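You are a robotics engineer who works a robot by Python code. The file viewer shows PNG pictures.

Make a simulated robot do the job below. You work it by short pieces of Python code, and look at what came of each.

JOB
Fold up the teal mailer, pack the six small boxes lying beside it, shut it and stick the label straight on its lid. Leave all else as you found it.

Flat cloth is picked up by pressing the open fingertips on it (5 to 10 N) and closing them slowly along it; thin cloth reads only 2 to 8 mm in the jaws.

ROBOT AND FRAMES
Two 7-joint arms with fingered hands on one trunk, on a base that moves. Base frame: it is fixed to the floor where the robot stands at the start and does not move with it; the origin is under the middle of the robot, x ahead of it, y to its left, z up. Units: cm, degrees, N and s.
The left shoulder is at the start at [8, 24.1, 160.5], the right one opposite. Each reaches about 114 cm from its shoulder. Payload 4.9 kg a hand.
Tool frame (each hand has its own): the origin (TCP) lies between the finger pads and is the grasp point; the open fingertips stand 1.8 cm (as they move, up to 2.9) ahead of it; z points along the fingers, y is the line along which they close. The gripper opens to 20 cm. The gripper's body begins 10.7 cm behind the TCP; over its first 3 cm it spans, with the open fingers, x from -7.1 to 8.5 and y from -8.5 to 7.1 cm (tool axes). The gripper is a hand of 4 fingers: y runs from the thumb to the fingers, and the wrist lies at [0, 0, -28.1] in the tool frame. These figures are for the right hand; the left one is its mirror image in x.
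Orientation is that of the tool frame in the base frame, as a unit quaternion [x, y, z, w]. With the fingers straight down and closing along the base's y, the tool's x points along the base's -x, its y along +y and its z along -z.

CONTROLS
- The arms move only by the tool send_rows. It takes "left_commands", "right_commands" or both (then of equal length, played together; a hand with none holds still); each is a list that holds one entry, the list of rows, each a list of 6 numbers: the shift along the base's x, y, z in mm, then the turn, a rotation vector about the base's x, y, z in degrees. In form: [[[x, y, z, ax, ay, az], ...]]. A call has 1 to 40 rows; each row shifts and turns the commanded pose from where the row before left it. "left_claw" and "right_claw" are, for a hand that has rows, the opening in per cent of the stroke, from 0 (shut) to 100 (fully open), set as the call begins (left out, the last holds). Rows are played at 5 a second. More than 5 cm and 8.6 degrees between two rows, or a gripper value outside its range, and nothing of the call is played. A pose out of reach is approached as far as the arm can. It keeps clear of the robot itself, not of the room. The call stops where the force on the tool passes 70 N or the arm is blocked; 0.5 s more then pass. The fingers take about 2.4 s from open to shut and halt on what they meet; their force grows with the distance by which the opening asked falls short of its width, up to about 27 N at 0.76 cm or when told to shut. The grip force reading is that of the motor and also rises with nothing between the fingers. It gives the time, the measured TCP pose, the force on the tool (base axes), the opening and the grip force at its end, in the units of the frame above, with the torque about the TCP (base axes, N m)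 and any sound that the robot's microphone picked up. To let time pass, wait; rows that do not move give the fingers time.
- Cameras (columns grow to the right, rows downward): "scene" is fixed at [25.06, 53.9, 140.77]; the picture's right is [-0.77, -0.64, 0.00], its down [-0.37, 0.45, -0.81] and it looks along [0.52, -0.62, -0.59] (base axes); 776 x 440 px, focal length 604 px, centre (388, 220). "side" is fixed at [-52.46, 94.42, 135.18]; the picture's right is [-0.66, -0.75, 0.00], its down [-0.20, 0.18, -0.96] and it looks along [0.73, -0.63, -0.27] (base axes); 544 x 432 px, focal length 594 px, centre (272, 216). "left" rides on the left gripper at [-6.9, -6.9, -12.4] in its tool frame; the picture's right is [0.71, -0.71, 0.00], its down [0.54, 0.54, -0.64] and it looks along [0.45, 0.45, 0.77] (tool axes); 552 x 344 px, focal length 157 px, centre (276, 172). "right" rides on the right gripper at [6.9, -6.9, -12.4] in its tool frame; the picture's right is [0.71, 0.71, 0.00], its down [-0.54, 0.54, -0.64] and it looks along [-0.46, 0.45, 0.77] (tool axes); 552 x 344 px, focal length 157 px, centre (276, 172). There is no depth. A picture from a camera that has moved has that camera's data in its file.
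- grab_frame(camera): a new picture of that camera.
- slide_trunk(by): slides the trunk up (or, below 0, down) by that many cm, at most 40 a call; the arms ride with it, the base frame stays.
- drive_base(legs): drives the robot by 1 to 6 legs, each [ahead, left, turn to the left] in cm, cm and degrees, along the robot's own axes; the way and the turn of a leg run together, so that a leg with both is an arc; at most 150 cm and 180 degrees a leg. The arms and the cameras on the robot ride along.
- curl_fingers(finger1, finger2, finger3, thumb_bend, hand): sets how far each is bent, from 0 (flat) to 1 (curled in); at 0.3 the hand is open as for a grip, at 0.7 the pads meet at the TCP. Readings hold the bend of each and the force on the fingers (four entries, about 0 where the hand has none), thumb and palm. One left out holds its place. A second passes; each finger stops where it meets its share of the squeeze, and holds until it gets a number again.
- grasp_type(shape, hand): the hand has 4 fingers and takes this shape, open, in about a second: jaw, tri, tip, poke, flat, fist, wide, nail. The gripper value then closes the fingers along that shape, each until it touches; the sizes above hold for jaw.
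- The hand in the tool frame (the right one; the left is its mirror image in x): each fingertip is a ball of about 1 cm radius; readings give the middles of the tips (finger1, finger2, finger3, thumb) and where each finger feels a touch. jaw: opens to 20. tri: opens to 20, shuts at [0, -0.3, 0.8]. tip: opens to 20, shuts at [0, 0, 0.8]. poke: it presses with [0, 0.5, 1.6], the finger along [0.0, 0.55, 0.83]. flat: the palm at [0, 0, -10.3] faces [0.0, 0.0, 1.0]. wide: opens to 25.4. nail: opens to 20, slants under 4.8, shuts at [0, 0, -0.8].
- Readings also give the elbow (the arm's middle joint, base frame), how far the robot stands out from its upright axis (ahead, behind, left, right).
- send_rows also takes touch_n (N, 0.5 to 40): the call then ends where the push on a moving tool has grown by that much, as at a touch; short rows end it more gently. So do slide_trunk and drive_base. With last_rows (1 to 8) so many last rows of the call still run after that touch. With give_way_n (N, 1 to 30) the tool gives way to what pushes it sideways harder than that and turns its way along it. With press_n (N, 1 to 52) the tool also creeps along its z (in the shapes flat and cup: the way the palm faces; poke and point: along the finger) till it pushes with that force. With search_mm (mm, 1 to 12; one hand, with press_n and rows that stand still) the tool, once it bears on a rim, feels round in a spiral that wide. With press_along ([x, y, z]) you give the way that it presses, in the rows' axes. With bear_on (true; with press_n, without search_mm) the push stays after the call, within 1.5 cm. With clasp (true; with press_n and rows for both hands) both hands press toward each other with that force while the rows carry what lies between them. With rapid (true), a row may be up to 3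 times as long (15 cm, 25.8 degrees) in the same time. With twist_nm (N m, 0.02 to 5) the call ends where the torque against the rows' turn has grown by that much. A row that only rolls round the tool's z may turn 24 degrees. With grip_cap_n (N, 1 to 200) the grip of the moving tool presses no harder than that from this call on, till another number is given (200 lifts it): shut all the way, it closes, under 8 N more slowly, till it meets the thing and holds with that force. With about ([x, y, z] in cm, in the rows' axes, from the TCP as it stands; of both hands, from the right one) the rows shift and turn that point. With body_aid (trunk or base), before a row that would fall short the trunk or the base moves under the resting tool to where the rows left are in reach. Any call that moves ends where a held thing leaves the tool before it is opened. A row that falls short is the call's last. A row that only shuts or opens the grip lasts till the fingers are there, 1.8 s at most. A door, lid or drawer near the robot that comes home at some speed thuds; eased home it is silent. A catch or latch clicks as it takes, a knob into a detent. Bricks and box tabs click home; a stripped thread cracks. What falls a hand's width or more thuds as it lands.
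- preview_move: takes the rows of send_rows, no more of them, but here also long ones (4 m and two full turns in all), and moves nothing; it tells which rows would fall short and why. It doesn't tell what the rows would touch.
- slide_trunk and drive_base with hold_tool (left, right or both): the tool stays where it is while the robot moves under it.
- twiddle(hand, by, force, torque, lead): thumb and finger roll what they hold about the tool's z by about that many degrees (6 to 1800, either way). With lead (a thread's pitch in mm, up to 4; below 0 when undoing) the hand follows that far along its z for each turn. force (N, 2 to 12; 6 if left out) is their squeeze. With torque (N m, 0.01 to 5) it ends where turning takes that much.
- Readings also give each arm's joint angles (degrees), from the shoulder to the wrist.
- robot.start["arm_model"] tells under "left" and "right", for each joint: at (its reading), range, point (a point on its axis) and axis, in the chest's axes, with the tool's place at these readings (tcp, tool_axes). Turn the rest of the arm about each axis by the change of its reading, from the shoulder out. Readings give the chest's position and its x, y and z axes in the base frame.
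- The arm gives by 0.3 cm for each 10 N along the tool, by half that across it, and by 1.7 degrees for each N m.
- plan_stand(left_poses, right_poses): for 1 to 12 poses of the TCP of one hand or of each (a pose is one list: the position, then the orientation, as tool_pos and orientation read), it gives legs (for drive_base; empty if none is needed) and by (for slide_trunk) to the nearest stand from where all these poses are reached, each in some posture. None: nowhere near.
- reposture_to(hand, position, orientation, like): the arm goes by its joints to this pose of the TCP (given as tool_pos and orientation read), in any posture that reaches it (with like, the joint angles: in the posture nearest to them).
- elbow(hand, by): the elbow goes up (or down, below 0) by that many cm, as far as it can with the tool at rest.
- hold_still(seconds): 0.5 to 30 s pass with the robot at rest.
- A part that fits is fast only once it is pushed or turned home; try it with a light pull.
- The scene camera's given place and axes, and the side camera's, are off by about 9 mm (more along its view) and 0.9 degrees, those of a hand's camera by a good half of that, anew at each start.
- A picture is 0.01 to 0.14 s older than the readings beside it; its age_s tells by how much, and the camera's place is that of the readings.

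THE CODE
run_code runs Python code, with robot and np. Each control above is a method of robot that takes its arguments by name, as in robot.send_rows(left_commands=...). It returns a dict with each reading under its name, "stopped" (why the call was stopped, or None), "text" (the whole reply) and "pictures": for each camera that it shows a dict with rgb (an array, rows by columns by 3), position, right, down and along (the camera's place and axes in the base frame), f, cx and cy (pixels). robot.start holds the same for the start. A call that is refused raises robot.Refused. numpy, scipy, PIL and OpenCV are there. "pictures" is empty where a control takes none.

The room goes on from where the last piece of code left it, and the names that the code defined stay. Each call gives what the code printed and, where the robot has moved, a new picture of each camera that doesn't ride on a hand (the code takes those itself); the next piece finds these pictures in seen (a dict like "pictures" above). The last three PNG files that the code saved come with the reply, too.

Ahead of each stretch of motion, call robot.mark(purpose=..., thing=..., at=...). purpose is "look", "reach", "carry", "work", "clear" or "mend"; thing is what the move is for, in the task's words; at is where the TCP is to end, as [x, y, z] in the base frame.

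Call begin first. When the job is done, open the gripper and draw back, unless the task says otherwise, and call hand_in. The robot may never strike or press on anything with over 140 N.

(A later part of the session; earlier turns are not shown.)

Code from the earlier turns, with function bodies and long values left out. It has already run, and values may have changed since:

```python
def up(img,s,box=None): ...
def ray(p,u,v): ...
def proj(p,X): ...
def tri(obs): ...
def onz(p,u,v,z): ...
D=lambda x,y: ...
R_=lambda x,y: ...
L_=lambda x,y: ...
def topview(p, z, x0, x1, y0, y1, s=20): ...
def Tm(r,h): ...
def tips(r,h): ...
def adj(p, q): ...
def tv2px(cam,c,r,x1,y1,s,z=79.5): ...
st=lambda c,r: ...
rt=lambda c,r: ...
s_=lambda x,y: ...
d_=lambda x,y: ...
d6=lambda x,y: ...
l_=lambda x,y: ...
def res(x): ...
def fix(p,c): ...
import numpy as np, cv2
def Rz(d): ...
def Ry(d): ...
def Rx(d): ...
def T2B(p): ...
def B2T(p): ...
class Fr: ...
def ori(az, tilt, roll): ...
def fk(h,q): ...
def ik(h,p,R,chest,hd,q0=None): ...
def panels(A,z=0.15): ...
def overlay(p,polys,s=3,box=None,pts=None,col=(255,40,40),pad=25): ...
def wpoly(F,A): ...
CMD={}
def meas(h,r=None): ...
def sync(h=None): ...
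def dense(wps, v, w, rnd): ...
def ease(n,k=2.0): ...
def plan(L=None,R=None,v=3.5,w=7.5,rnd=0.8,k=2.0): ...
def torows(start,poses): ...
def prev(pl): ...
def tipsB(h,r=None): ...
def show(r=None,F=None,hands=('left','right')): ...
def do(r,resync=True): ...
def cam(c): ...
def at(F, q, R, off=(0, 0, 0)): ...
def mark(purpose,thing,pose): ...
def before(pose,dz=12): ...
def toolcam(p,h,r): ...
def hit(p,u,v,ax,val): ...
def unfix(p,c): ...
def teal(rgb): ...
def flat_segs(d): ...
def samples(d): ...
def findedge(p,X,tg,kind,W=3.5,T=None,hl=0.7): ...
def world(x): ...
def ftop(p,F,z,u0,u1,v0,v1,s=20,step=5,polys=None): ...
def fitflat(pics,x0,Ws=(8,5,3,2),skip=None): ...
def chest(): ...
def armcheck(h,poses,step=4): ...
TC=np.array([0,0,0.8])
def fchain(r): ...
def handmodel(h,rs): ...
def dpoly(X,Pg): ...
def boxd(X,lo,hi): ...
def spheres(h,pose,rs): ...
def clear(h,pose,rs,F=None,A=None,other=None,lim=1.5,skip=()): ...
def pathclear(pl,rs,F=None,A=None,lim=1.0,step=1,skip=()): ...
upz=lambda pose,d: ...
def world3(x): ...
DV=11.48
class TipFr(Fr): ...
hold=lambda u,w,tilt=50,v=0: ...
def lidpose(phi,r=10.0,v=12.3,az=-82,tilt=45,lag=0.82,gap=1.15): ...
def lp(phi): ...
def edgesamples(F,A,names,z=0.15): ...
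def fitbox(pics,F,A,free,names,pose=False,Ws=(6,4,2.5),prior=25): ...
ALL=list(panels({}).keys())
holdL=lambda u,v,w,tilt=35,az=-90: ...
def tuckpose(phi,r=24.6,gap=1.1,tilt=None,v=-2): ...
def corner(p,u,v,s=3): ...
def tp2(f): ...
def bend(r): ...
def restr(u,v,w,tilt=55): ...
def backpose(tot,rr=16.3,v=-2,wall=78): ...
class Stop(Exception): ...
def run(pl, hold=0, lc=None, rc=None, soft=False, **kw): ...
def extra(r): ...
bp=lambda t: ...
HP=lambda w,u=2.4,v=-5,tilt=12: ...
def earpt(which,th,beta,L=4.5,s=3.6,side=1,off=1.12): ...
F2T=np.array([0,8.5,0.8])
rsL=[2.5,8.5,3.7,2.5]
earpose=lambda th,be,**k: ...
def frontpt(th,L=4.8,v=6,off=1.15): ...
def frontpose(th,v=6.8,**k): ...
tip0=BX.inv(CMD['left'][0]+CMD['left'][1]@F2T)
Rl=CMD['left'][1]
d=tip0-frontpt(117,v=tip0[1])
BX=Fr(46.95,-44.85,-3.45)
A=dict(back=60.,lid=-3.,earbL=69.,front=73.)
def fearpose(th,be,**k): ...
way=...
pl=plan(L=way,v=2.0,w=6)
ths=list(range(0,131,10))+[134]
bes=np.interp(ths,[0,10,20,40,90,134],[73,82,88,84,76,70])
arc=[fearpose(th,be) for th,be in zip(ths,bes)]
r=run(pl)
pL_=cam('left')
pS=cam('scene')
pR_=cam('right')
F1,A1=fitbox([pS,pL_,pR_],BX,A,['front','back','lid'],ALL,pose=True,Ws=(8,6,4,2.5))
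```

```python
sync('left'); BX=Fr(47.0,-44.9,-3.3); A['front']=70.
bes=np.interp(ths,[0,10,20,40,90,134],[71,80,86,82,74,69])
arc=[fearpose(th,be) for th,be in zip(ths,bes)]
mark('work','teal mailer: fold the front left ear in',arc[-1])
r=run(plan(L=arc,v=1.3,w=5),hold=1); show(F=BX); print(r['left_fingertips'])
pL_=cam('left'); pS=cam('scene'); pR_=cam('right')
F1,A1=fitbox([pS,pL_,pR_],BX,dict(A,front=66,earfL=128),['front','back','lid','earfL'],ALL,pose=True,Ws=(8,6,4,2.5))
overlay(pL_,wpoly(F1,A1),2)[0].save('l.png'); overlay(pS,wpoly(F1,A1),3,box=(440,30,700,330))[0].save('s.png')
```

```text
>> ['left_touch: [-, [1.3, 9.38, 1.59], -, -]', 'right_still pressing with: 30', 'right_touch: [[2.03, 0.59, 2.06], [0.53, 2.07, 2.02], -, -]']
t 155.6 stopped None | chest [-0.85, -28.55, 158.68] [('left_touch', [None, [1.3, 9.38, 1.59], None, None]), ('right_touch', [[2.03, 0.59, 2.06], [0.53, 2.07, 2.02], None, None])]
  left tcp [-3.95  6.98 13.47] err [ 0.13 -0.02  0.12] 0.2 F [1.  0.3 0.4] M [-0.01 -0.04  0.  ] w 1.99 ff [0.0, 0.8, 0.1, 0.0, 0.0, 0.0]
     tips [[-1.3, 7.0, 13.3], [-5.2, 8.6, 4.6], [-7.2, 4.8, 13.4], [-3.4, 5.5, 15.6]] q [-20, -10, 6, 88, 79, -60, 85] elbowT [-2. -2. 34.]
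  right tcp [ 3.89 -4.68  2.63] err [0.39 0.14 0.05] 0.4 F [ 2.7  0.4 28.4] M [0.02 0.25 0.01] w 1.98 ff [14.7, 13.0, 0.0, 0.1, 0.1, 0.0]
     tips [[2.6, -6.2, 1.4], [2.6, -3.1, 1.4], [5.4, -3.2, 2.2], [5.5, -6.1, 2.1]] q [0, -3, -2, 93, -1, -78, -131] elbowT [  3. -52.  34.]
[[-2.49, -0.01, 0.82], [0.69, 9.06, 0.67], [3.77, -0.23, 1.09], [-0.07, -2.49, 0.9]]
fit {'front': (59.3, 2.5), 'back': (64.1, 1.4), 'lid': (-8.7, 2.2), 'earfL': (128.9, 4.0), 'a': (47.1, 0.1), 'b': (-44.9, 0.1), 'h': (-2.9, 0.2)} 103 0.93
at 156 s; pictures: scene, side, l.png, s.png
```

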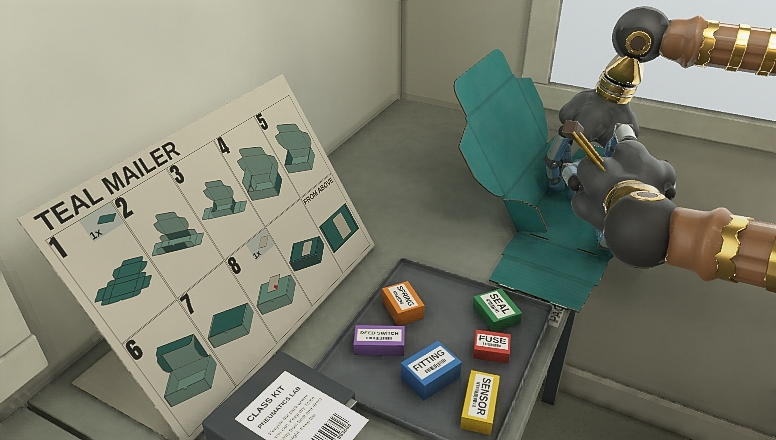

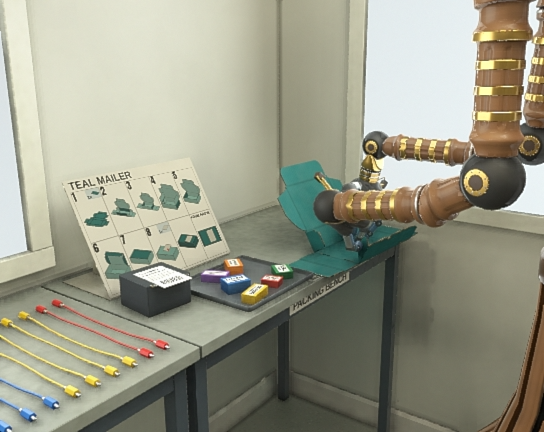

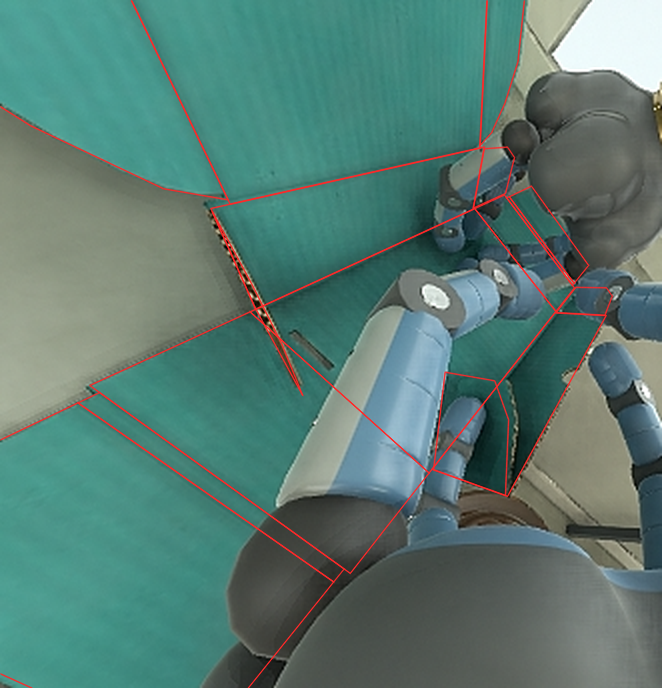

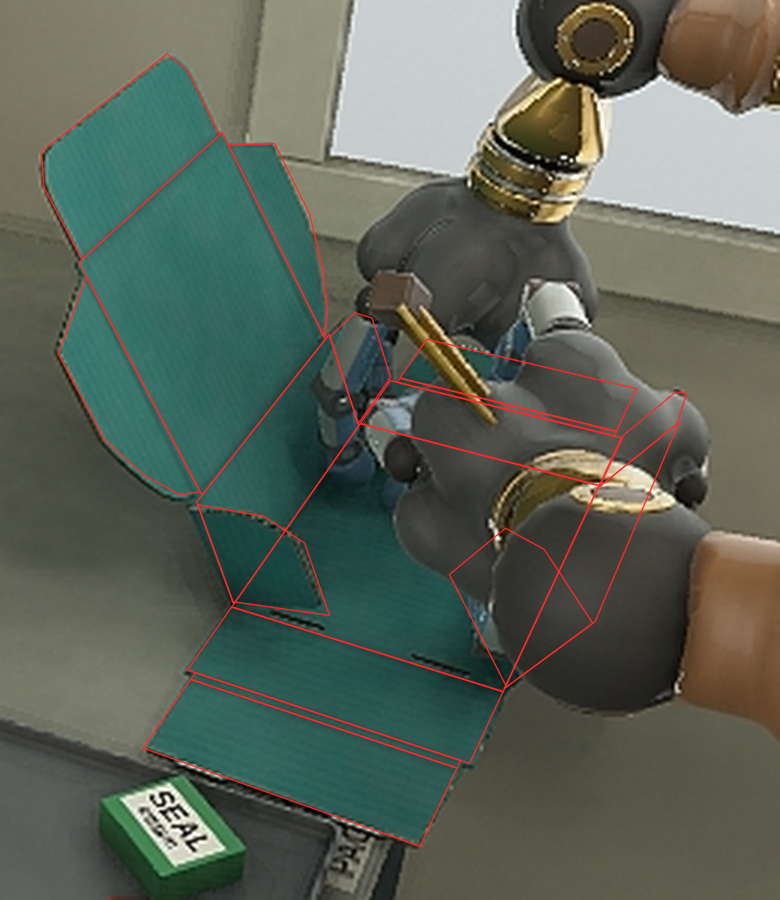

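```python
A=dict(back=61.,lid=-4.,earbL=69.,front=60.,earfL=70.); BX=Fr(47.05,-44.9,-3.2)
def sidept(al,L=4.6,u=-6.05,off=1.15,side=1):
    t=np.radians(al); return np.array([u,side*(DV+L*np.cos(t)+off*np.sin(t)),0.12+L*np.sin(t)-off*np.cos(t)])
F3T=np.array([9.5,0,0.8])
def liftpose(al,**k):
    k.setdefault('u',np.interp(al,[0,25,60],[-6.05,-6.0,-4.3]))
    return at(BX,sidept(al,**k),ori(np.interp(al,[0,40,100],[-45,-45,-55]),np.interp(al,[0,30,100],[94,92,82]),0),F3T)
rs85=[9.5]*4
for al in range(0,101,10):
    print(al,clear('left',liftpose(al),rs85,BX,dict(A,sideL=al),other=(CMD['right'],[2]*4),lim=1.5))
c0=BX.inv(CMD['left'][0]); print(c0)
way=[at(BX,[-5.5,14,14.5],ori(-68,76,-85)),at(BX,[-10.5,19,14.5],ori(-58,84,-45)),at(BX,[-11.5,20,11],ori(-48,92,-5)),liftpose(0,u=-9.6,off=2.2,L=6.5),liftpose(0,off=2.0)]
pl=plan(L=way,v=2.6,w=7); n=len(pl['left']); print(n)
for i,ps in enumerate(pl['left']):
    f=min(1,i/9); rs=[a+(9.5-a)*f for a in rsL]
    c=clear('left',ps,rs,BX,A,other=(CMD['right'],[2]*4),lim=1.0); c2=clear('left',ps,rs85 if i>3 else rs,BX,A,other=(CMD['right'],[2]*4),lim=1.0); print(i,c,c2)
armcheck('left',pl['left']); prev(plan(L=way+[liftpose(al) for al in range(0,101,10)],v=3))
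```

```text
0 {'table': (0.3, 'f3tip'), 'sideL': (0.1, 'f3tip'), 'spL': (0.4, 'f3dist'), 'inL': (0.7, 'f3dist')}
10 {'table': (0.3, 'f3tip'), 'sideL': (0.1, 'f3tip'), 'spL': (0.6, 'f3dist'), 'inL': (0.9, 'f3dist')}
20 {'table': (0.4, 'f3tip'), 'sideL': (0.1, 'f3tip'), 'spL': (0.8, 'f3dist'), 'inL': (1.1, 'f3dist')}
30 {'table': (0.7, 'f3tip'), 'sideL': (0.1, 'f3tip'), 'spL': (0.9, 'f3dist'), 'inL': (1.3, 'f3dist')}
40 {'table': (1.2, 'f3tip'), 'sideL': (0.1, 'f3tip'), 'spL': (1.0, 'f3dist'), 'inL': (1.5, 'f3dist')}
50 {'sideL': (0.1, 'f3tip'), 'spL': (1.1, 'f3dist'), 'inL': (1.4, 'f2tip')}
60 {'earfL': (0.8, 'f3tip'), 'sideL': (0.1, 'f3tip'), 'spL': (1.2, 'f3dist')}
70 {'earfL': (0.1, 'f3tip'), 'sideL': (0.1, 'f3tip'), 'spL': (1.2, 'f3tip')}
80 {'earfL': (-0.6, 'f3tip'), 'sideL': (0.1, 'f3tip'), 'spL': (1.2, 'f3tip')}
90 {'earfL': (-0.9, 'f3dist'), 'sideL': (0.1, 'f3tip'), 'spL': (1.2, 'f3tip')}
100 {'earfL': (-1.1, 'f3dist'), 'sideL': (0.0, 'f3tip'), 'spL': (1.2, 'f3tip')}
[-4.11146282  7.00980143 13.34652393]
20
0 {'earfL': (-1.1, 'f2mid')} {'earfL': (-1.1, 'f2mid')}
1 {'earfL': (-0.9, 'f2dist')} {'earfL': (-0.9, 'f2dist')}
2 {'earfL': (-0.2, 'f2tip')} {'earfL': (-0.2, 'f2tip')}
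3 {} {}
4 {} {}
5 {} {}
6 {} {}
7 {} {}
8 {} {}
9 {} {}
10 {} {}
11 {} {}
12 {} {}
13 {} {}
14 {} {}
15 {} {}
16 {} {}
17 {} {}
18 {} {}
19 {'table': (0.3, 'f3tip'), 'sideL': (1.0, 'f3tip')} {'table': (0.3, 'f3tip'), 'sideL': (1.0, 'f3tip')}
l [ 43. -37.  14.] [-19. -10.   6.  87.  80. -60.  84.] 0.0 elbow [-2. -2. 34.] wrist [ 36. -11.  21.]
l [ 41. -29.  14.] [-13. -16.   8.  92.  85. -62.  67.] 0.0 elbow [-8. -1. 35.] wrist [31. -4. 21.]
l [ 38. -26.  14.] [ -4. -22.   5.  93.  94. -62.  32.] 0.0 elbow [-12.  -2.  36.] wrist [25. -1. 18.]
l [ 37. -25.  13.] [  3. -24.   1.  87. 102. -62.  -5.] 0.0 elbow [-14.  -4.  36.] wrist [21. -2. 14.]
l [ 37. -25.   9.] [  9. -21.  -4.  74. 115. -64. -43.] 0.0 elbow [-11.  -6.  35.] wrist [19. -4.  7.]
l [ 41. -27.   8.] [  8. -16.  -9.  67. 121. -60. -49.] 0.0 elbow [-7. -5. 35.] wrist [22. -7.  6.]
preview 22 rows: every row is in reach
left fingertips at the last pose, as now bent (base frame): [[50.5, -24.3, 96.8], [56.6, -17.6, 93.5], [50.0, -24.0, 90.5], [48.5, -25.8, 94.3]]
at 156 s; pictures: scene, side
```

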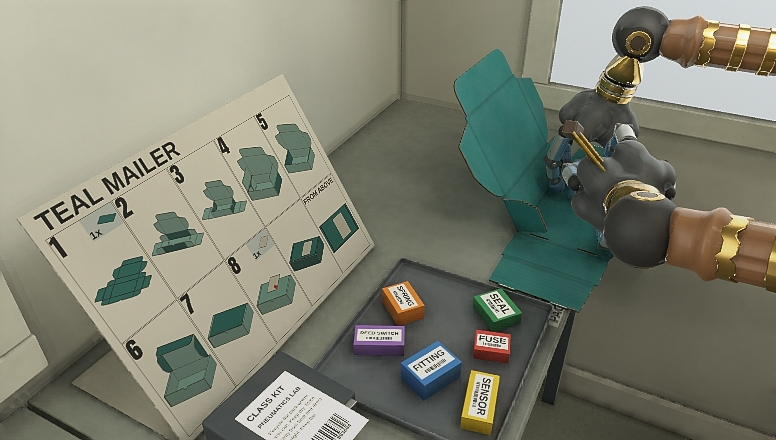

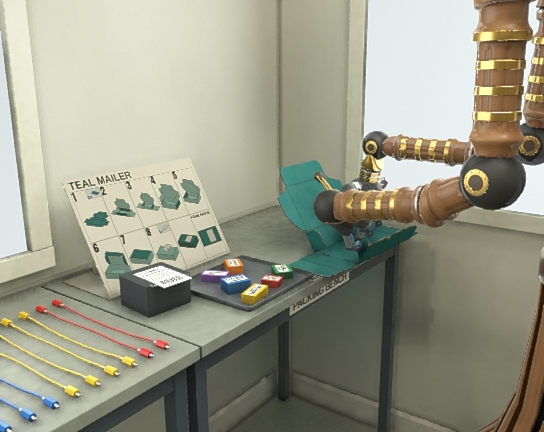

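```python
way[-1]=liftpose(0,off=2.0,u=-6.2)
mark('reach','teal mailer: under the left side panel',way[-1])
r=run(plan(L=way,v=2.6,w=7),lc=85); show(F=BX); print(r['left_fingertips'])
pL_=cam('left'); pS=cam('scene'); pR_=cam('right'); pD=cam('side')
F1,A1=fitbox([pS,pL_,pR_],BX,A,['front','back','lid','earfL','earbL'],ALL,pose=True,Ws=(8,6,4,2.5))
overlay(pL_,wpoly(F1,A1),2)[0].save('l.png'); overlay(pS,wpoly(F1,A1),3,box=(440,30,700,330))[0].save('s.png')
```

```text
>> ['right_still pressing with: 30', 'right_touch: [[1.84, 0.56, 2.04], [0.38, 1.96, 2.05], -, -]']
t 160.2 stopped None | chest [-0.88, -28.64, 158.82] [('right_touch', [[1.84, 0.56, 2.04], [0.38, 1.96, 2.05], None, None])]
  left tcp [-7.23 17.04  7.57] err [-0.   -0.07  0.03] 0.1 F [-0.3 -0.7 -0.7] M [ 0.02  0.01 -0.01] w 17.18 ff [0.0, 0.0, 0.1, 0.1, 0.0, 0.1]
     tips [[-7.1, 16.9, 17.0], [-0.0, 23.3, 7.6], [-6.1, 16.0, -1.8], [-13.3, 9.7, 7.6]] q [7, -16, -8, 67, 122, -60, -50] elbowT [-7. -5. 35.]
  right tcp [ 3.61 -4.71  2.65] err [0.18 0.12 0.07] 0.3 F [ 0.8  0.1 30.4] M [-0.04  0.33 -0.07] w 1.98 ff [18.7, 12.1, 0.0, 0.0, 0.0, 0.0]
     tips [[2.5, -6.3, 1.5], [2.3, -3.1, 1.4], [5.1, -3.2, 2.2], [5.3, -6.1, 2.1]] q [0, -3, -2, 93, -1, -78, -131] elbowT [  3. -52.  34.]
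[[-9.41, -0.01, 0.94], [0.03, 9.49, 0.73], [9.46, 0.04, 0.88], [0.03, -9.49, 0.93]]
fit {'front': (65.5, 1.2), 'back': (60.6, 1.1), 'lid': (-4.4, 1.4), 'earfL': (70.0, 25.0), 'earbL': (72.2, 0.9), 'a': (46.9, 0.0), 'b': (-44.5, 0.0), 'h': (-3.1, 0.1)} 185 0.7
at 160 s; pictures: scene, side, l.png, s.png
```

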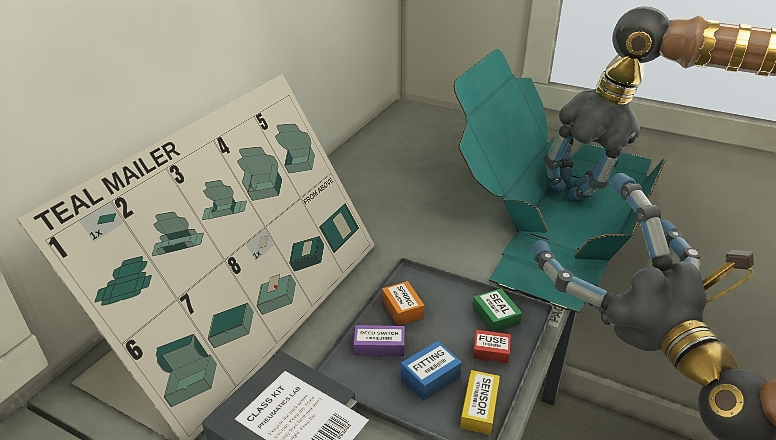

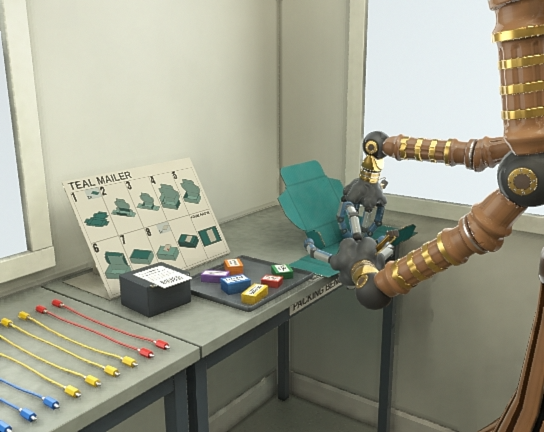

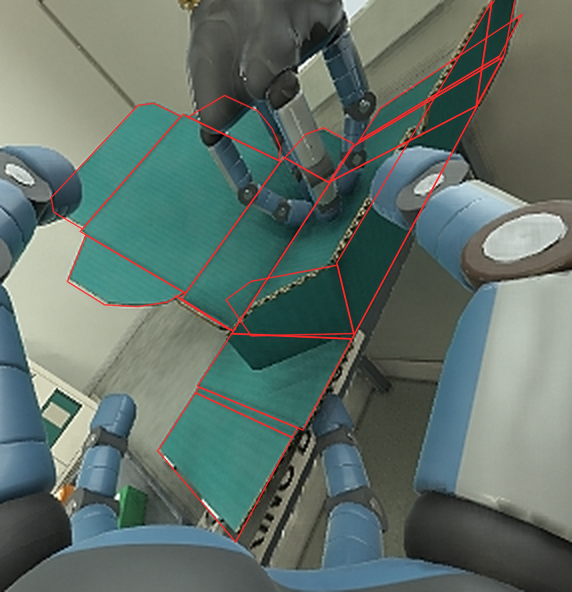

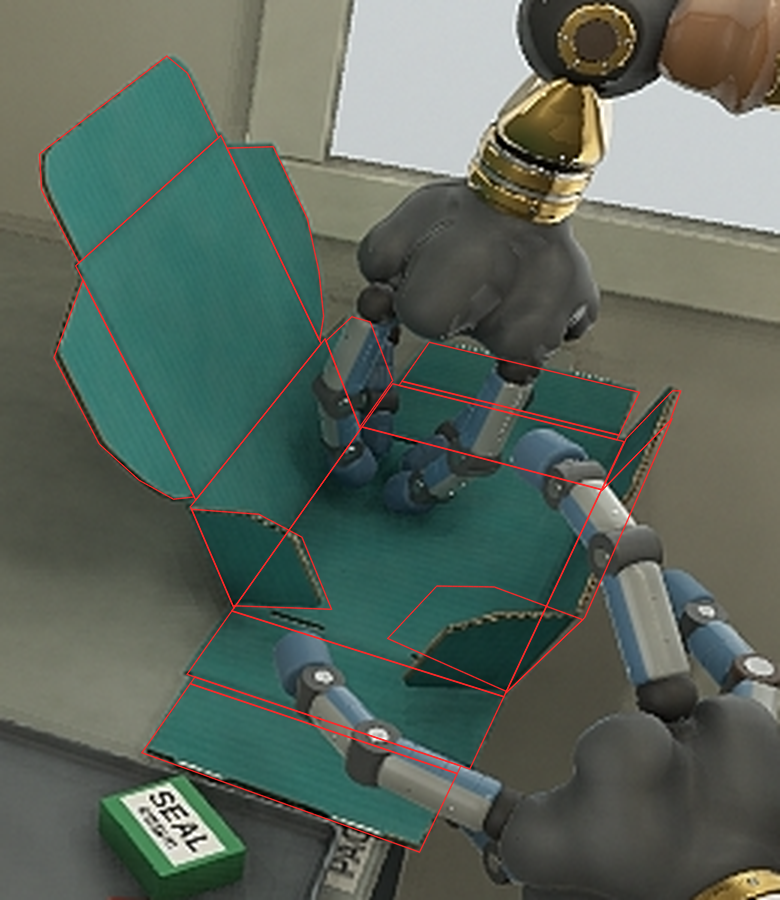

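```python
F1,A1=fitbox([pS,pL_,pR_],F1,dict(A1,earfL=52),['front','back','lid','earfL','earbL'],ALL,pose=True,Ws=(8,6,4,2.5))
overlay(pL_,wpoly(F1,A1),4,box=(150,100,400,300))[0].save('l.png'); overlay(pS,wpoly(F1,A1),5,box=(470,150,690,330))[0].save('s.png')
```

```text
fit {'front': (65.8, 0.8), 'back': (60.6, 1.1), 'lid': (-4.4, 1.5), 'earfL': (48.8, 1.3), 'earbL': (71.6, 1.0), 'a': (46.9, 0.0), 'b': (-44.6, 0.1), 'h': (-3.1, 0.1)} 193 0.63
at 160 s; pictures: l.png, s.png
```

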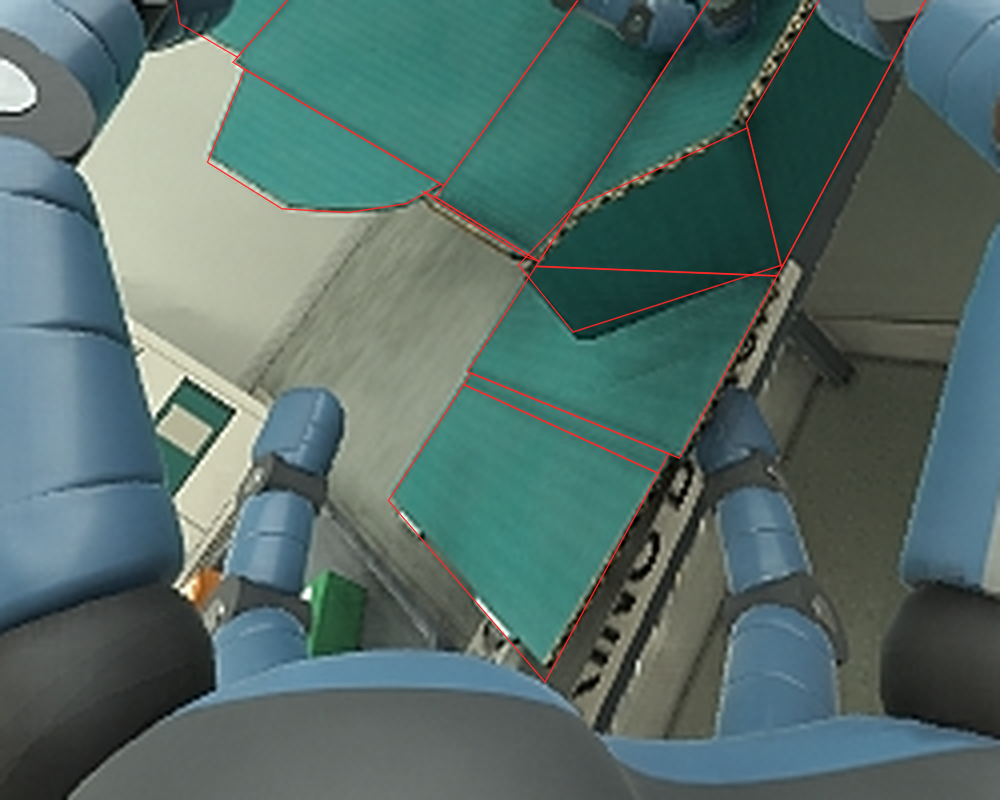

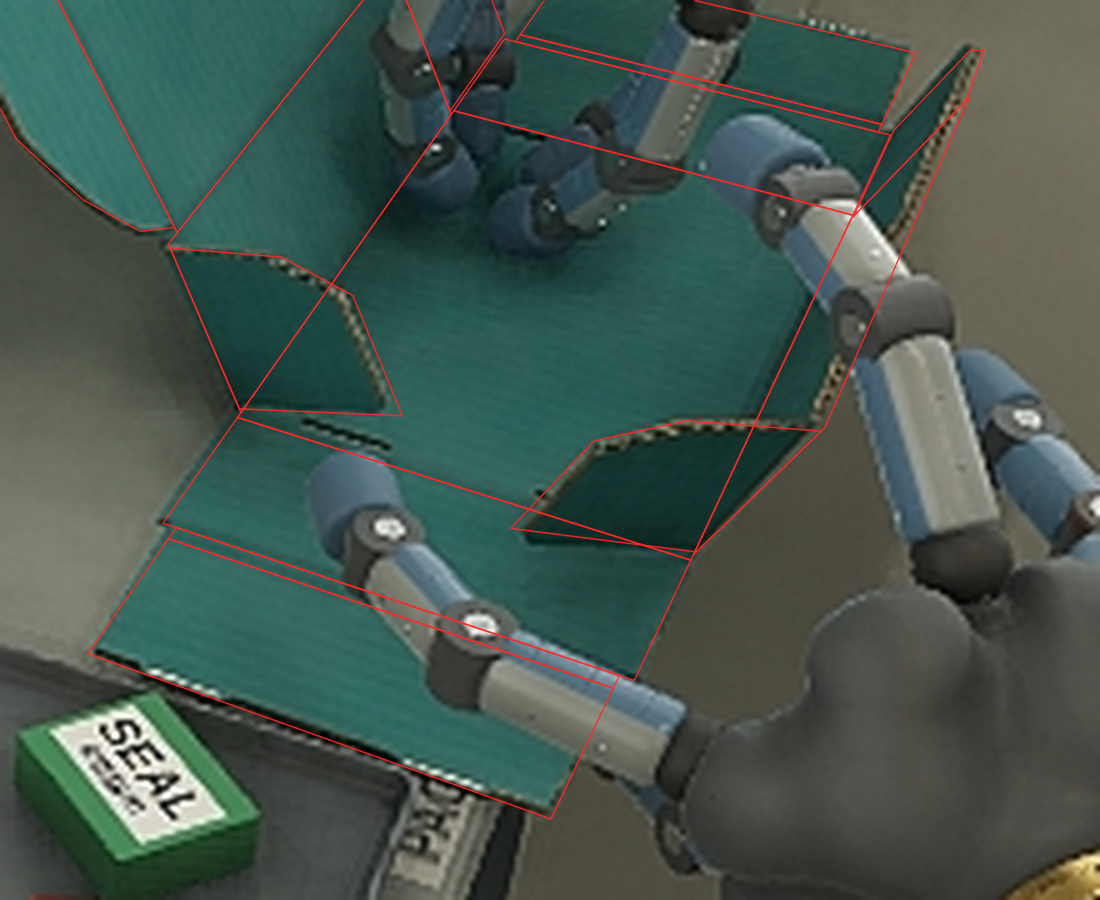

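```python
BX=Fr(46.95,-44.7,-3.1); A=dict(A1); sync('left')
arc=[liftpose(al) for al in list(range(0,101,10))+[104]]
mark('work','teal mailer: fold the left side wall up',arc[-1])
r=run(plan(L=arc,v=1.0,w=4),hold=1); show(F=BX); print(r['left_fingertips'])
pL_=cam('left'); pS=cam('scene'); pR_=cam('right'); pD=cam('side')
F1,A1=fitbox([pS,pL_,pR_],BX,dict(A,sideL=98,earfL=100,earbL=100,front=60,back=58),['front','back','lid','sideL'],['base','back','lid','tuck','wingL','wingR','front','earfR','sideL','inL','sideR','inR'],pose=True,Ws=(8,6,4,2.5))
overlay(pL_,wpoly(F1,A1),2)[0].save('l.png'); overlay(pS,wpoly(F1,A1),3,box=(440,30,700,330))[0].save('s.png'); up(pR_['rgb'],2).save('r.png')
```

```text
>> ['left_touch: [-, -, [9.93, -0.36, 1.91], -]', 'right_still pressing with: 30', 'right_touch: [[1.68, 0.64, 1.85], [0.64, 1.77, 1.89], -, -]']
t 163.5 stopped None | chest [-0.86, -28.48, 158.68] [('left_touch', [None, None, [9.93, -0.36, 1.91], None]), ('right_touch', [[1.68, 0.64, 1.85], [0.64, 1.77, 1.89], None, None])]
  left tcp [-3.81 11.41 14.51] err [0.19 0.36 0.13] 0.9 F [ 1.3  6.3 -1.2] M [ 0.54 -0.12  0.02] w 17.04 ff [0.0, 0.0, 5.2, 0.1, 0.0, 0.1]
     tips [[-2.5, 9.4, 23.7], [4.4, 16.3, 14.5], [-3.9, 12.0, 5.2], [-11.1, 5.2, 14.3]] q [-7, -18, -3, 90, 93, -47, -16] elbowT [-9. -3. 35.]
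  right tcp [ 3.6  -5.01  2.56] err [ 0.06  0.02 -0.02] 0.2 F [-1.2 -0.  29.3] M [0.08 0.43 0.02] w 1.95 ff [10.9, 17.9, 0.1, 0.0, 0.0, 0.0]
     tips [[2.4, -6.3, 1.5], [2.4, -3.8, 1.5], [5.1, -3.5, 2.2], [5.2, -6.4, 2.0]] q [0, -3, -2, 93, -1, -78, -131] elbowT [  3. -52.  34.]
[[-9.41, -0.01, 0.94], [0.03, 9.49, 0.73], [9.32, 0.2, 0.84], [0.03, -9.49, 0.93]]
fit {'front': (60.9, 1.0), 'back': (71.4, 1.5), 'lid': (-19.0, 2.0), 'sideL': (99.5, 0.7), 'a': (47.1, 0.1), 'b': (-44.5, 0.0), 'h': (-4.4, 0.2)} 137 0.56
at 165 s; pictures: scene, side, l.png, s.png, r.png
```

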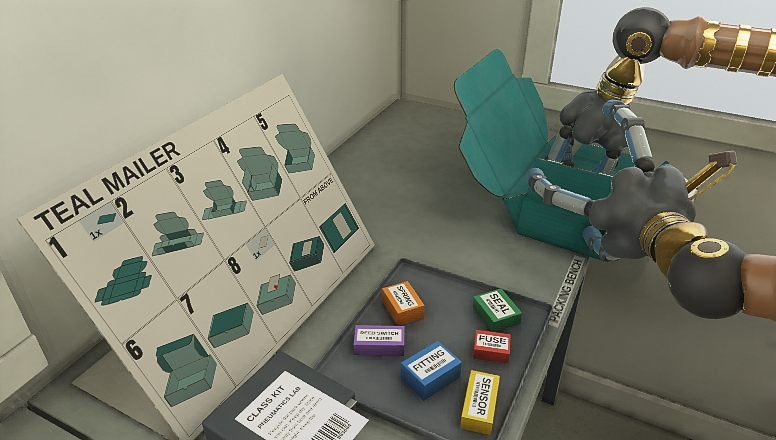

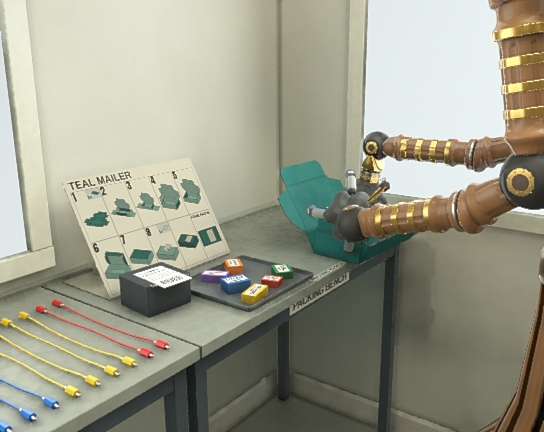

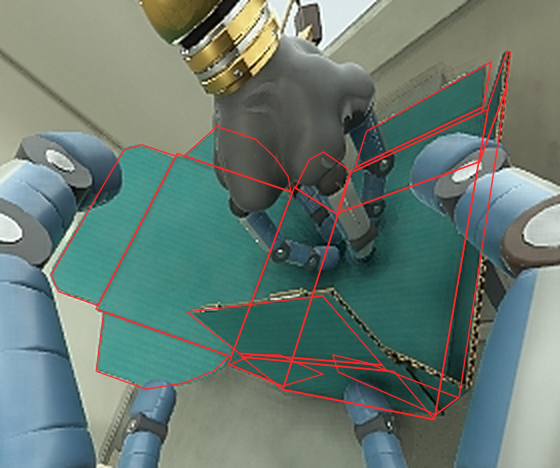

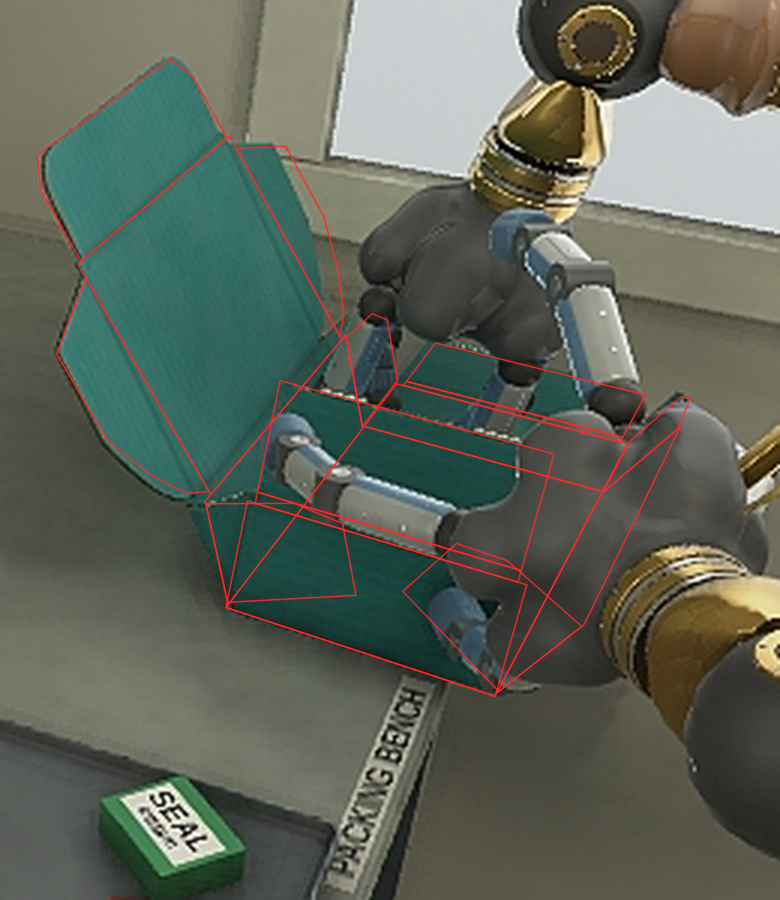

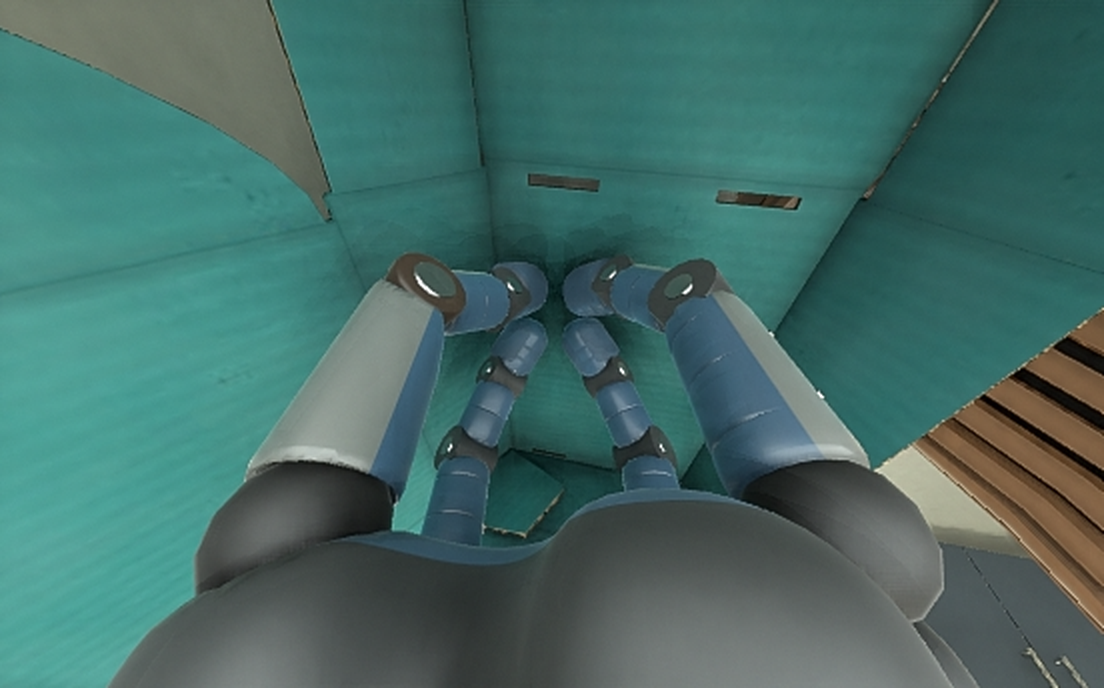

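```python
F1,A1=fitbox([pS,pL_,pR_],Fr(47,-44.7,-3.3),dict(A,sideL=99,earfL=120,earbL=125,front=60,back=59,lid=-3),['front','back','lid','sideL','earbL','earfL'],ALL,pose=True,Ws=(6,4,2.5))
overlay(pR_,wpoly(F1,A1),7,box=(210,190,350,290),pad=0)[0].save('r.png')
up(pL_['rgb'],6,(200,140,380,260)).save('l.png'); overlay(pL_,wpoly(F1,A1),6,box=(200,140,380,260),pad=0)[0].save('s.png')
```

```text
fit {'front': (62.2, 1.1), 'back': (59.7, 1.4), 'lid': (-3.6, 1.9), 'sideL': (99.0, 0.6), 'earbL': (103.3, 4.0), 'earfL': (119.1, 2.4), 'a': (46.9, 0.1), 'b': (-44.6, 0.0), 'h': (-4.0, 0.2)} 167 0.56
at 165 s; pictures: r.png, l.png, s.png
```

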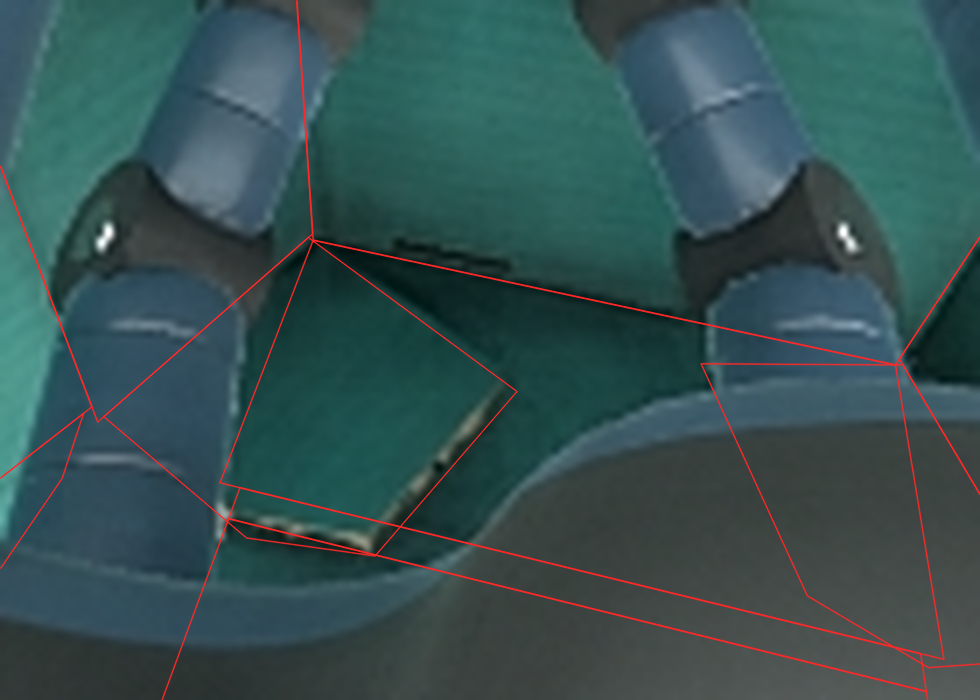

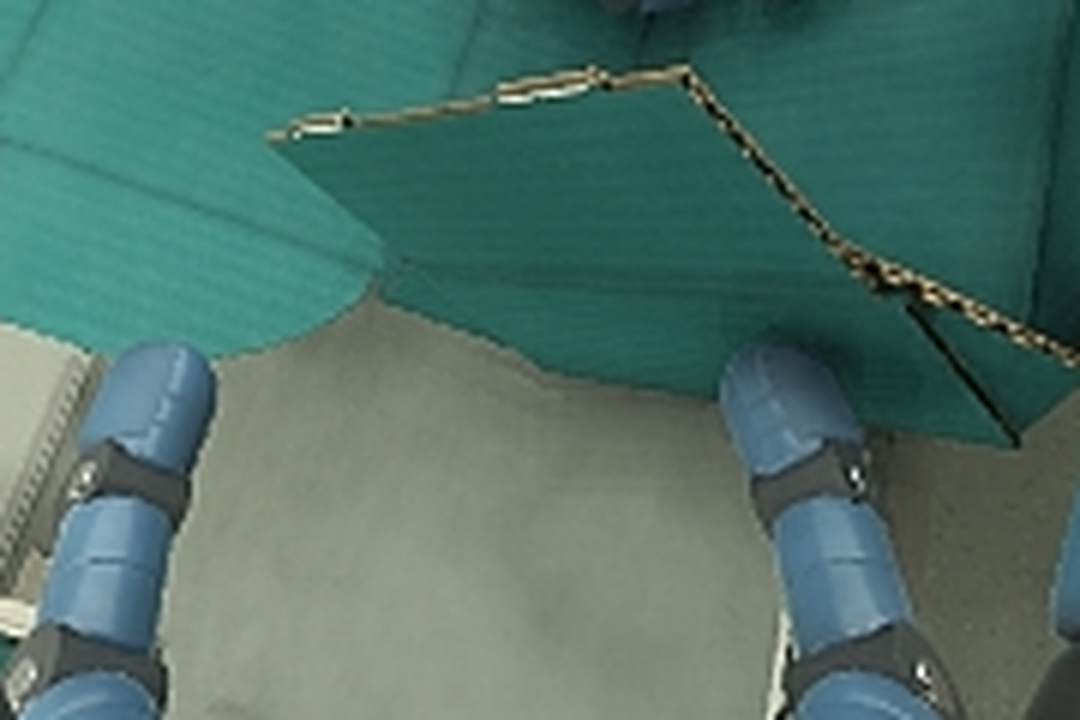

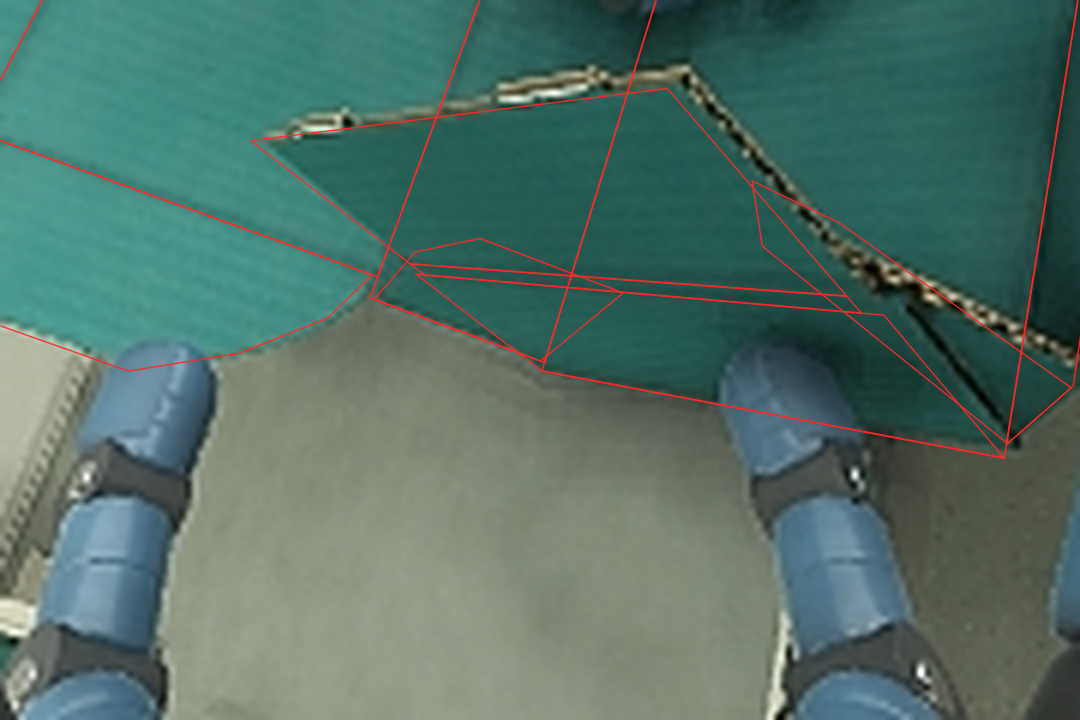

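```python
BX=Fr(46.95,-44.65,-3.9)
print([np.round(x,1).tolist() for x in fchain(13.5)], [np.round(x,1).tolist() for x in fchain(11)],[np.round(x,1).tolist() for x in fchain(6)],[np.round(x,1).tolist() for x in fchain(1)])
pn=panels({}); print(np.round(pn['wingL'],1)); print(np.round(pn['earbL'],1))
def grip(t,wl,vl=10.1,az=-90,roll=0,u=0): return at(BX,[u,vl,wl],ori(az,t,roll),TC)
for t in (45,50,55):
  for wl in (4.2,4.7,5.2):
    r3=2.55/np.cos(np.radians(t))
    out=[]
    for be,r2 in ((60,12.8),(70,10.8),(80,9.5),(90,8.5)):
        c=clear('left',grip(t,wl),[6,r2,r3,8.5],BX,dict(back=be,lid=-4,front=90,earbL=90,earfL=90,sideL=90,spL=70),lim=2.5)
        out.append({k:c[k][0] for k in c if k in('wingL','back','lid')})
    print(t,wl,'f3 w',round(wl-r3*np.sin(np.radians(t)),1),c.get('table'),out)
```

```text
[[5.8, -11.3], [9.2, -5.7], [10.5, -1.9], [13.5, 0.8]] [[5.8, -11.3], [9.2, -5.7], [10.5, -1.9], [11.0, 0.8]] [[5.8, -11.3], [8.6, -5.1], [7.3, -1.4], [6.0, 0.8]] [[5.8, -11.3], [5.5, -4.7], [3.0, -1.0], [1.0, 0.8]]
[[14.  10.4  0.2]
 [15.  12.3  0.2]
 [17.2 14.4  0.2]
 [20.4 16.   0.2]
 [25.4 16.   0.2]
 [27.4 10.4  0.2]]
[[ 7.5 11.2  0.2]
 [ 7.5 18.2  0.2]
 [11.9 18.2  0.2]
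 [13.3 15.9  0.2]
 [13.7 11.2  0.2]]
45 4.2 f3 w 1.7 (0.6, 'f3tip') [{'back': -0.6, 'lid': 0.1, 'wingL': -0.4}, {'back': -0.1, 'lid': 0.4, 'wingL': -0.6}, {'back': 0.1, 'lid': 0.6, 'wingL': -0.3}, {'back': 0.0, 'lid': 0.9, 'wingL': 0.0}]
45 4.7 f3 w 2.2 (1.1, 'f3tip') [{'back': -0.5, 'lid': -0.0, 'wingL': -0.9}, {'back': -0.2, 'lid': 0.2, 'wingL': -1.0}, {'back': -0.0, 'lid': 0.4, 'wingL': -0.7}, {'back': 0.0, 'lid': 0.6, 'wingL': -0.2}]
45 5.2 f3 w 2.7 (1.6, 'f3tip') [{'back': -0.1, 'lid': -0.2, 'wingL': -1.0}, {'back': -0.2, 'lid': -0.0, 'wingL': -1.2}, {'back': -0.1, 'lid': 0.1, 'wingL': -1.0}, {'back': 0.0, 'lid': 0.4, 'wingL': -0.5}]
50 4.2 f3 w 1.2 (0.1, 'f3dist') [{'back': -0.4, 'lid': 0.2, 'wingL': -0.3}, {'back': 0.0, 'lid': 0.5, 'wingL': -0.3}, {'back': 0.1, 'lid': 0.8, 'wingL': 0.1}, {'back': 0.0, 'lid': 1.0, 'wingL': 0.6}]
50 4.7 f3 w 1.7 (0.6, 'f3dist') [{'back': -0.4, 'lid': 0.1, 'wingL': -0.7}, {'back': -0.1, 'lid': 0.3, 'wingL': -0.7}, {'back': 0.0, 'lid': 0.4, 'wingL': -0.3}, {'back': 0.0, 'lid': 0.7, 'wingL': 0.3}]
50 5.2 f3 w 2.2 (1.1, 'f3dist') [{'back': -0.2, 'lid': -0.1, 'wingL': -1.1}, {'back': -0.1, 'lid': 0.1, 'wingL': -1.0}, {'back': -0.1, 'lid': 0.2, 'wingL': -0.6}, {'back': 0.0, 'lid': 0.4, 'wingL': 0.1}]
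55 4.2 f3 w 0.6 (-0.6, 'f3dist') [{'back': -0.3, 'lid': 0.3, 'wingL': -0.1}, {'back': 0.1, 'lid': 0.7, 'wingL': -0.0}, {'back': 0.1, 'lid': 0.9, 'wingL': 0.4}, {'back': 0.0, 'lid': 1.1, 'wingL': 0.9}]
55 4.7 f3 w 1.1 (-0.1, 'f3dist') [{'back': -0.4, 'lid': 0.2, 'wingL': -0.6}, {'back': -0.0, 'lid': 0.3, 'wingL': -0.4}, {'back': 0.0, 'lid': 0.5, 'wingL': 0.1}, {'back': 0.0, 'lid': 0.8, 'wingL': 0.7}]
55 5.2 f3 w 1.6 (0.4, 'f3dist') [{'back': -0.2, 'lid': -0.1, 'wingL': -1.0}, {'back': -0.1, 'lid': 0.1, 'wingL': -0.7}, {'back': -0.1, 'lid': 0.2, 'wingL': -0.3}, {'back': 0.0, 'lid': 0.5, 'wingL': 0.4}]
at 165 s; pictures: none, as the robot has not moved
```

```python
from scipy.spatial.transform import Rotation as Rot
def tipoff(i,r,h='left'):
    s=-1 if h=='left' else 1
    return np.array([[s*r,0,.8],[0,r,.8],[-s*r,0,.8],[0,-r,.8]][i],float)
rsG=[6.0,11.0,3.9,8.2]
def Rg(az,t,lean): return Rot.from_rotvec([0,np.radians(lean),0]).as_matrix()@ori(az,t,0)
def tipsF(ps,rs,F,h='left'): return np.array([F.inv(ps[0]+ps[1]@tipoff(i,rs[i],h)) for i in range(4)])
TH_=tipoff(3,rsG[3])
G=at(BX,[-7.9,10.1,5.8],Rg(-90,48,9),TH_)
print(tipsF(G,rsG,BX).round(1))
Aup=dict(back=60,lid=-4,front=90,earbL=120,earfL=90,sideL=90,spL=70)
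for be,r2 in ((58,11),(62,11),(70,10),(80,9),(90,8.3)):
    print(be,clear('left',G,[6,r2,3.9,8.85],BX,dict(Aup,back=be),other=(CMD['right'],[2]*4),lim=1.5))
sw=[at(BX,[-7.9,np.interp(az,[-90,-52],[10.1,8.8]),np.interp(az,[-90,-52],[5.8,5.0])],Rg(az,np.interp(az,[-90,-52],[48,52]),np.interp(az,[-90,-52],[9,0])),TH_) for az in (-52,-60,-70,-80,-90)]
for ps in sw: print(tipsF(ps,rsG,BX).round(1).tolist(),clear('left',ps,[6,11,3.9,8.85],BX,dict(Aup,spL=0),other=(CMD['right'],[2]*4),lim=1.0))
```

```text
[[ 0.9  6.1  8.9]
 [11.1 10.1  2.8]
 [-0.3 12.7  1.7]
 [-7.9 10.1  5.8]]
58 {'table': (0.6, 'f3tip'), 'base': (0.8, 'f3tip'), 'back': (-0.2, 'f2dist'), 'earbL': (-0.2, 'f2dist'), 'lid': (0.7, 'f2dist'), 'wingL': (0.3, 'f2mid'), 'front': (0.0, 'thdist'), 'earfL': (0.0, 'thdist'), 'sideL': (0.1, 'thdist'), 'spL': (0.5, 'thdist'), 'inL': (-0.8, 'f1tip')}
62 {'table': (0.6, 'f3tip'), 'base': (0.8, 'f3tip'), 'back': (0.1, 'f2dist'), 'earbL': (0.1, 'f2dist'), 'lid': (1.0, 'f2dist'), 'wingL': (0.3, 'f2mid'), 'front': (0.0, 'thdist'), 'earfL': (0.0, 'thdist'), 'sideL': (0.1, 'thdist'), 'spL': (0.5, 'thdist'), 'inL': (-0.8, 'f1tip')}
70 {'table': (0.6, 'f3tip'), 'base': (0.8, 'f3tip'), 'back': (0.1, 'f2dist'), 'earbL': (0.1, 'f2dist'), 'lid': (1.2, 'f2dist'), 'wingL': (0.5, 'f2mid'), 'front': (0.0, 'thdist'), 'earfL': (0.0, 'thdist'), 'sideL': (0.1, 'thdist'), 'spL': (0.5, 'thdist'), 'inL': (-0.8, 'f1tip')}
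80 {'table': (0.6, 'f3tip'), 'base': (0.8, 'f3tip'), 'back': (0.1, 'f2dist'), 'earbL': (0.1, 'f2dist'), 'lid': (1.5, 'f2dist'), 'wingL': (0.7, 'f2prox'), 'front': (0.0, 'thdist'), 'earfL': (0.0, 'thdist'), 'sideL': (0.1, 'thdist'), 'spL': (0.5, 'thdist'), 'inL': (-0.8, 'f1tip')}
90 {'table': (0.6, 'f3tip'), 'base': (0.8, 'f3tip'), 'back': (-0.1, 'f2tip'), 'earbL': (0.2, 'f2dist'), 'wingL': (0.6, 'body'), 'front': (0.0, 'thdist'), 'earfL': (0.0, 'thdist'), 'sideL': (0.1, 'thdist'), 'spL': (0.5, 'thdist'), 'inL': (-0.8, 'f1tip')}
[[0.8, 10.9, 9.7], [7.2, 20.6, 5.0], [-2.9, 15.7, 1.9], [-7.9, 8.8, 5.0]] {'table': (0.8, 'f3dist'), 'front': (-0.1, 'thtip'), 'inL': (-1.1, 'f1dist')}
[[1.2, 9.9, 9.5], [8.7, 18.7, 4.6], [-2.1, 15.3, 1.9], [-7.9, 9.1, 5.2]] {'table': (0.8, 'f3dist'), 'front': (-0.0, 'thtip'), 'inL': (-1.2, 'f1mid')}
[[1.4, 8.6, 9.3], [10.1, 16.0, 4.0], [-1.3, 14.6, 1.9], [-7.9, 9.4, 5.4]] {'table': (0.8, 'f3dist'), 'front': (0.0, 'thtip'), 'earfL': (0.7, 'thdist'), 'sideL': (0.8, 'thdist'), 'inL': (-0.3, 'f1mid')}
[[1.3, 7.3, 9.1], [10.9, 13.1, 3.4], [-0.7, 13.7, 1.8], [-7.9, 9.8, 5.6]] {'table': (0.7, 'f3tip'), 'front': (0.0, 'thtip'), 'earfL': (0.3, 'thdist'), 'sideL': (0.4, 'thdist'), 'spL': (0.8, 'thdist'), 'inL': (0.3, 'f1prox')}
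[[0.9, 6.1, 8.9], [11.1, 10.1, 2.8], [-0.3, 12.7, 1.7], [-7.9, 10.1, 5.8]] {'table': (0.6, 'f3tip'), 'base': (0.8, 'f3tip'), 'back': (-0.0, 'f2dist'), 'earbL': (-0.0, 'f2dist'), 'lid': (0.9, 'f2dist'), 'wingL': (0.3, 'f2mid'), 'front': (0.0, 'thdist'), 'earfL': (0.0, 'thdist'), 'sideL': (0.1, 'thdist'), 'spL': (0.4, 'thdist'), 'inL': (0.5, 'thdist')}
at 165 s; pictures: none, as the robot has not moved
```

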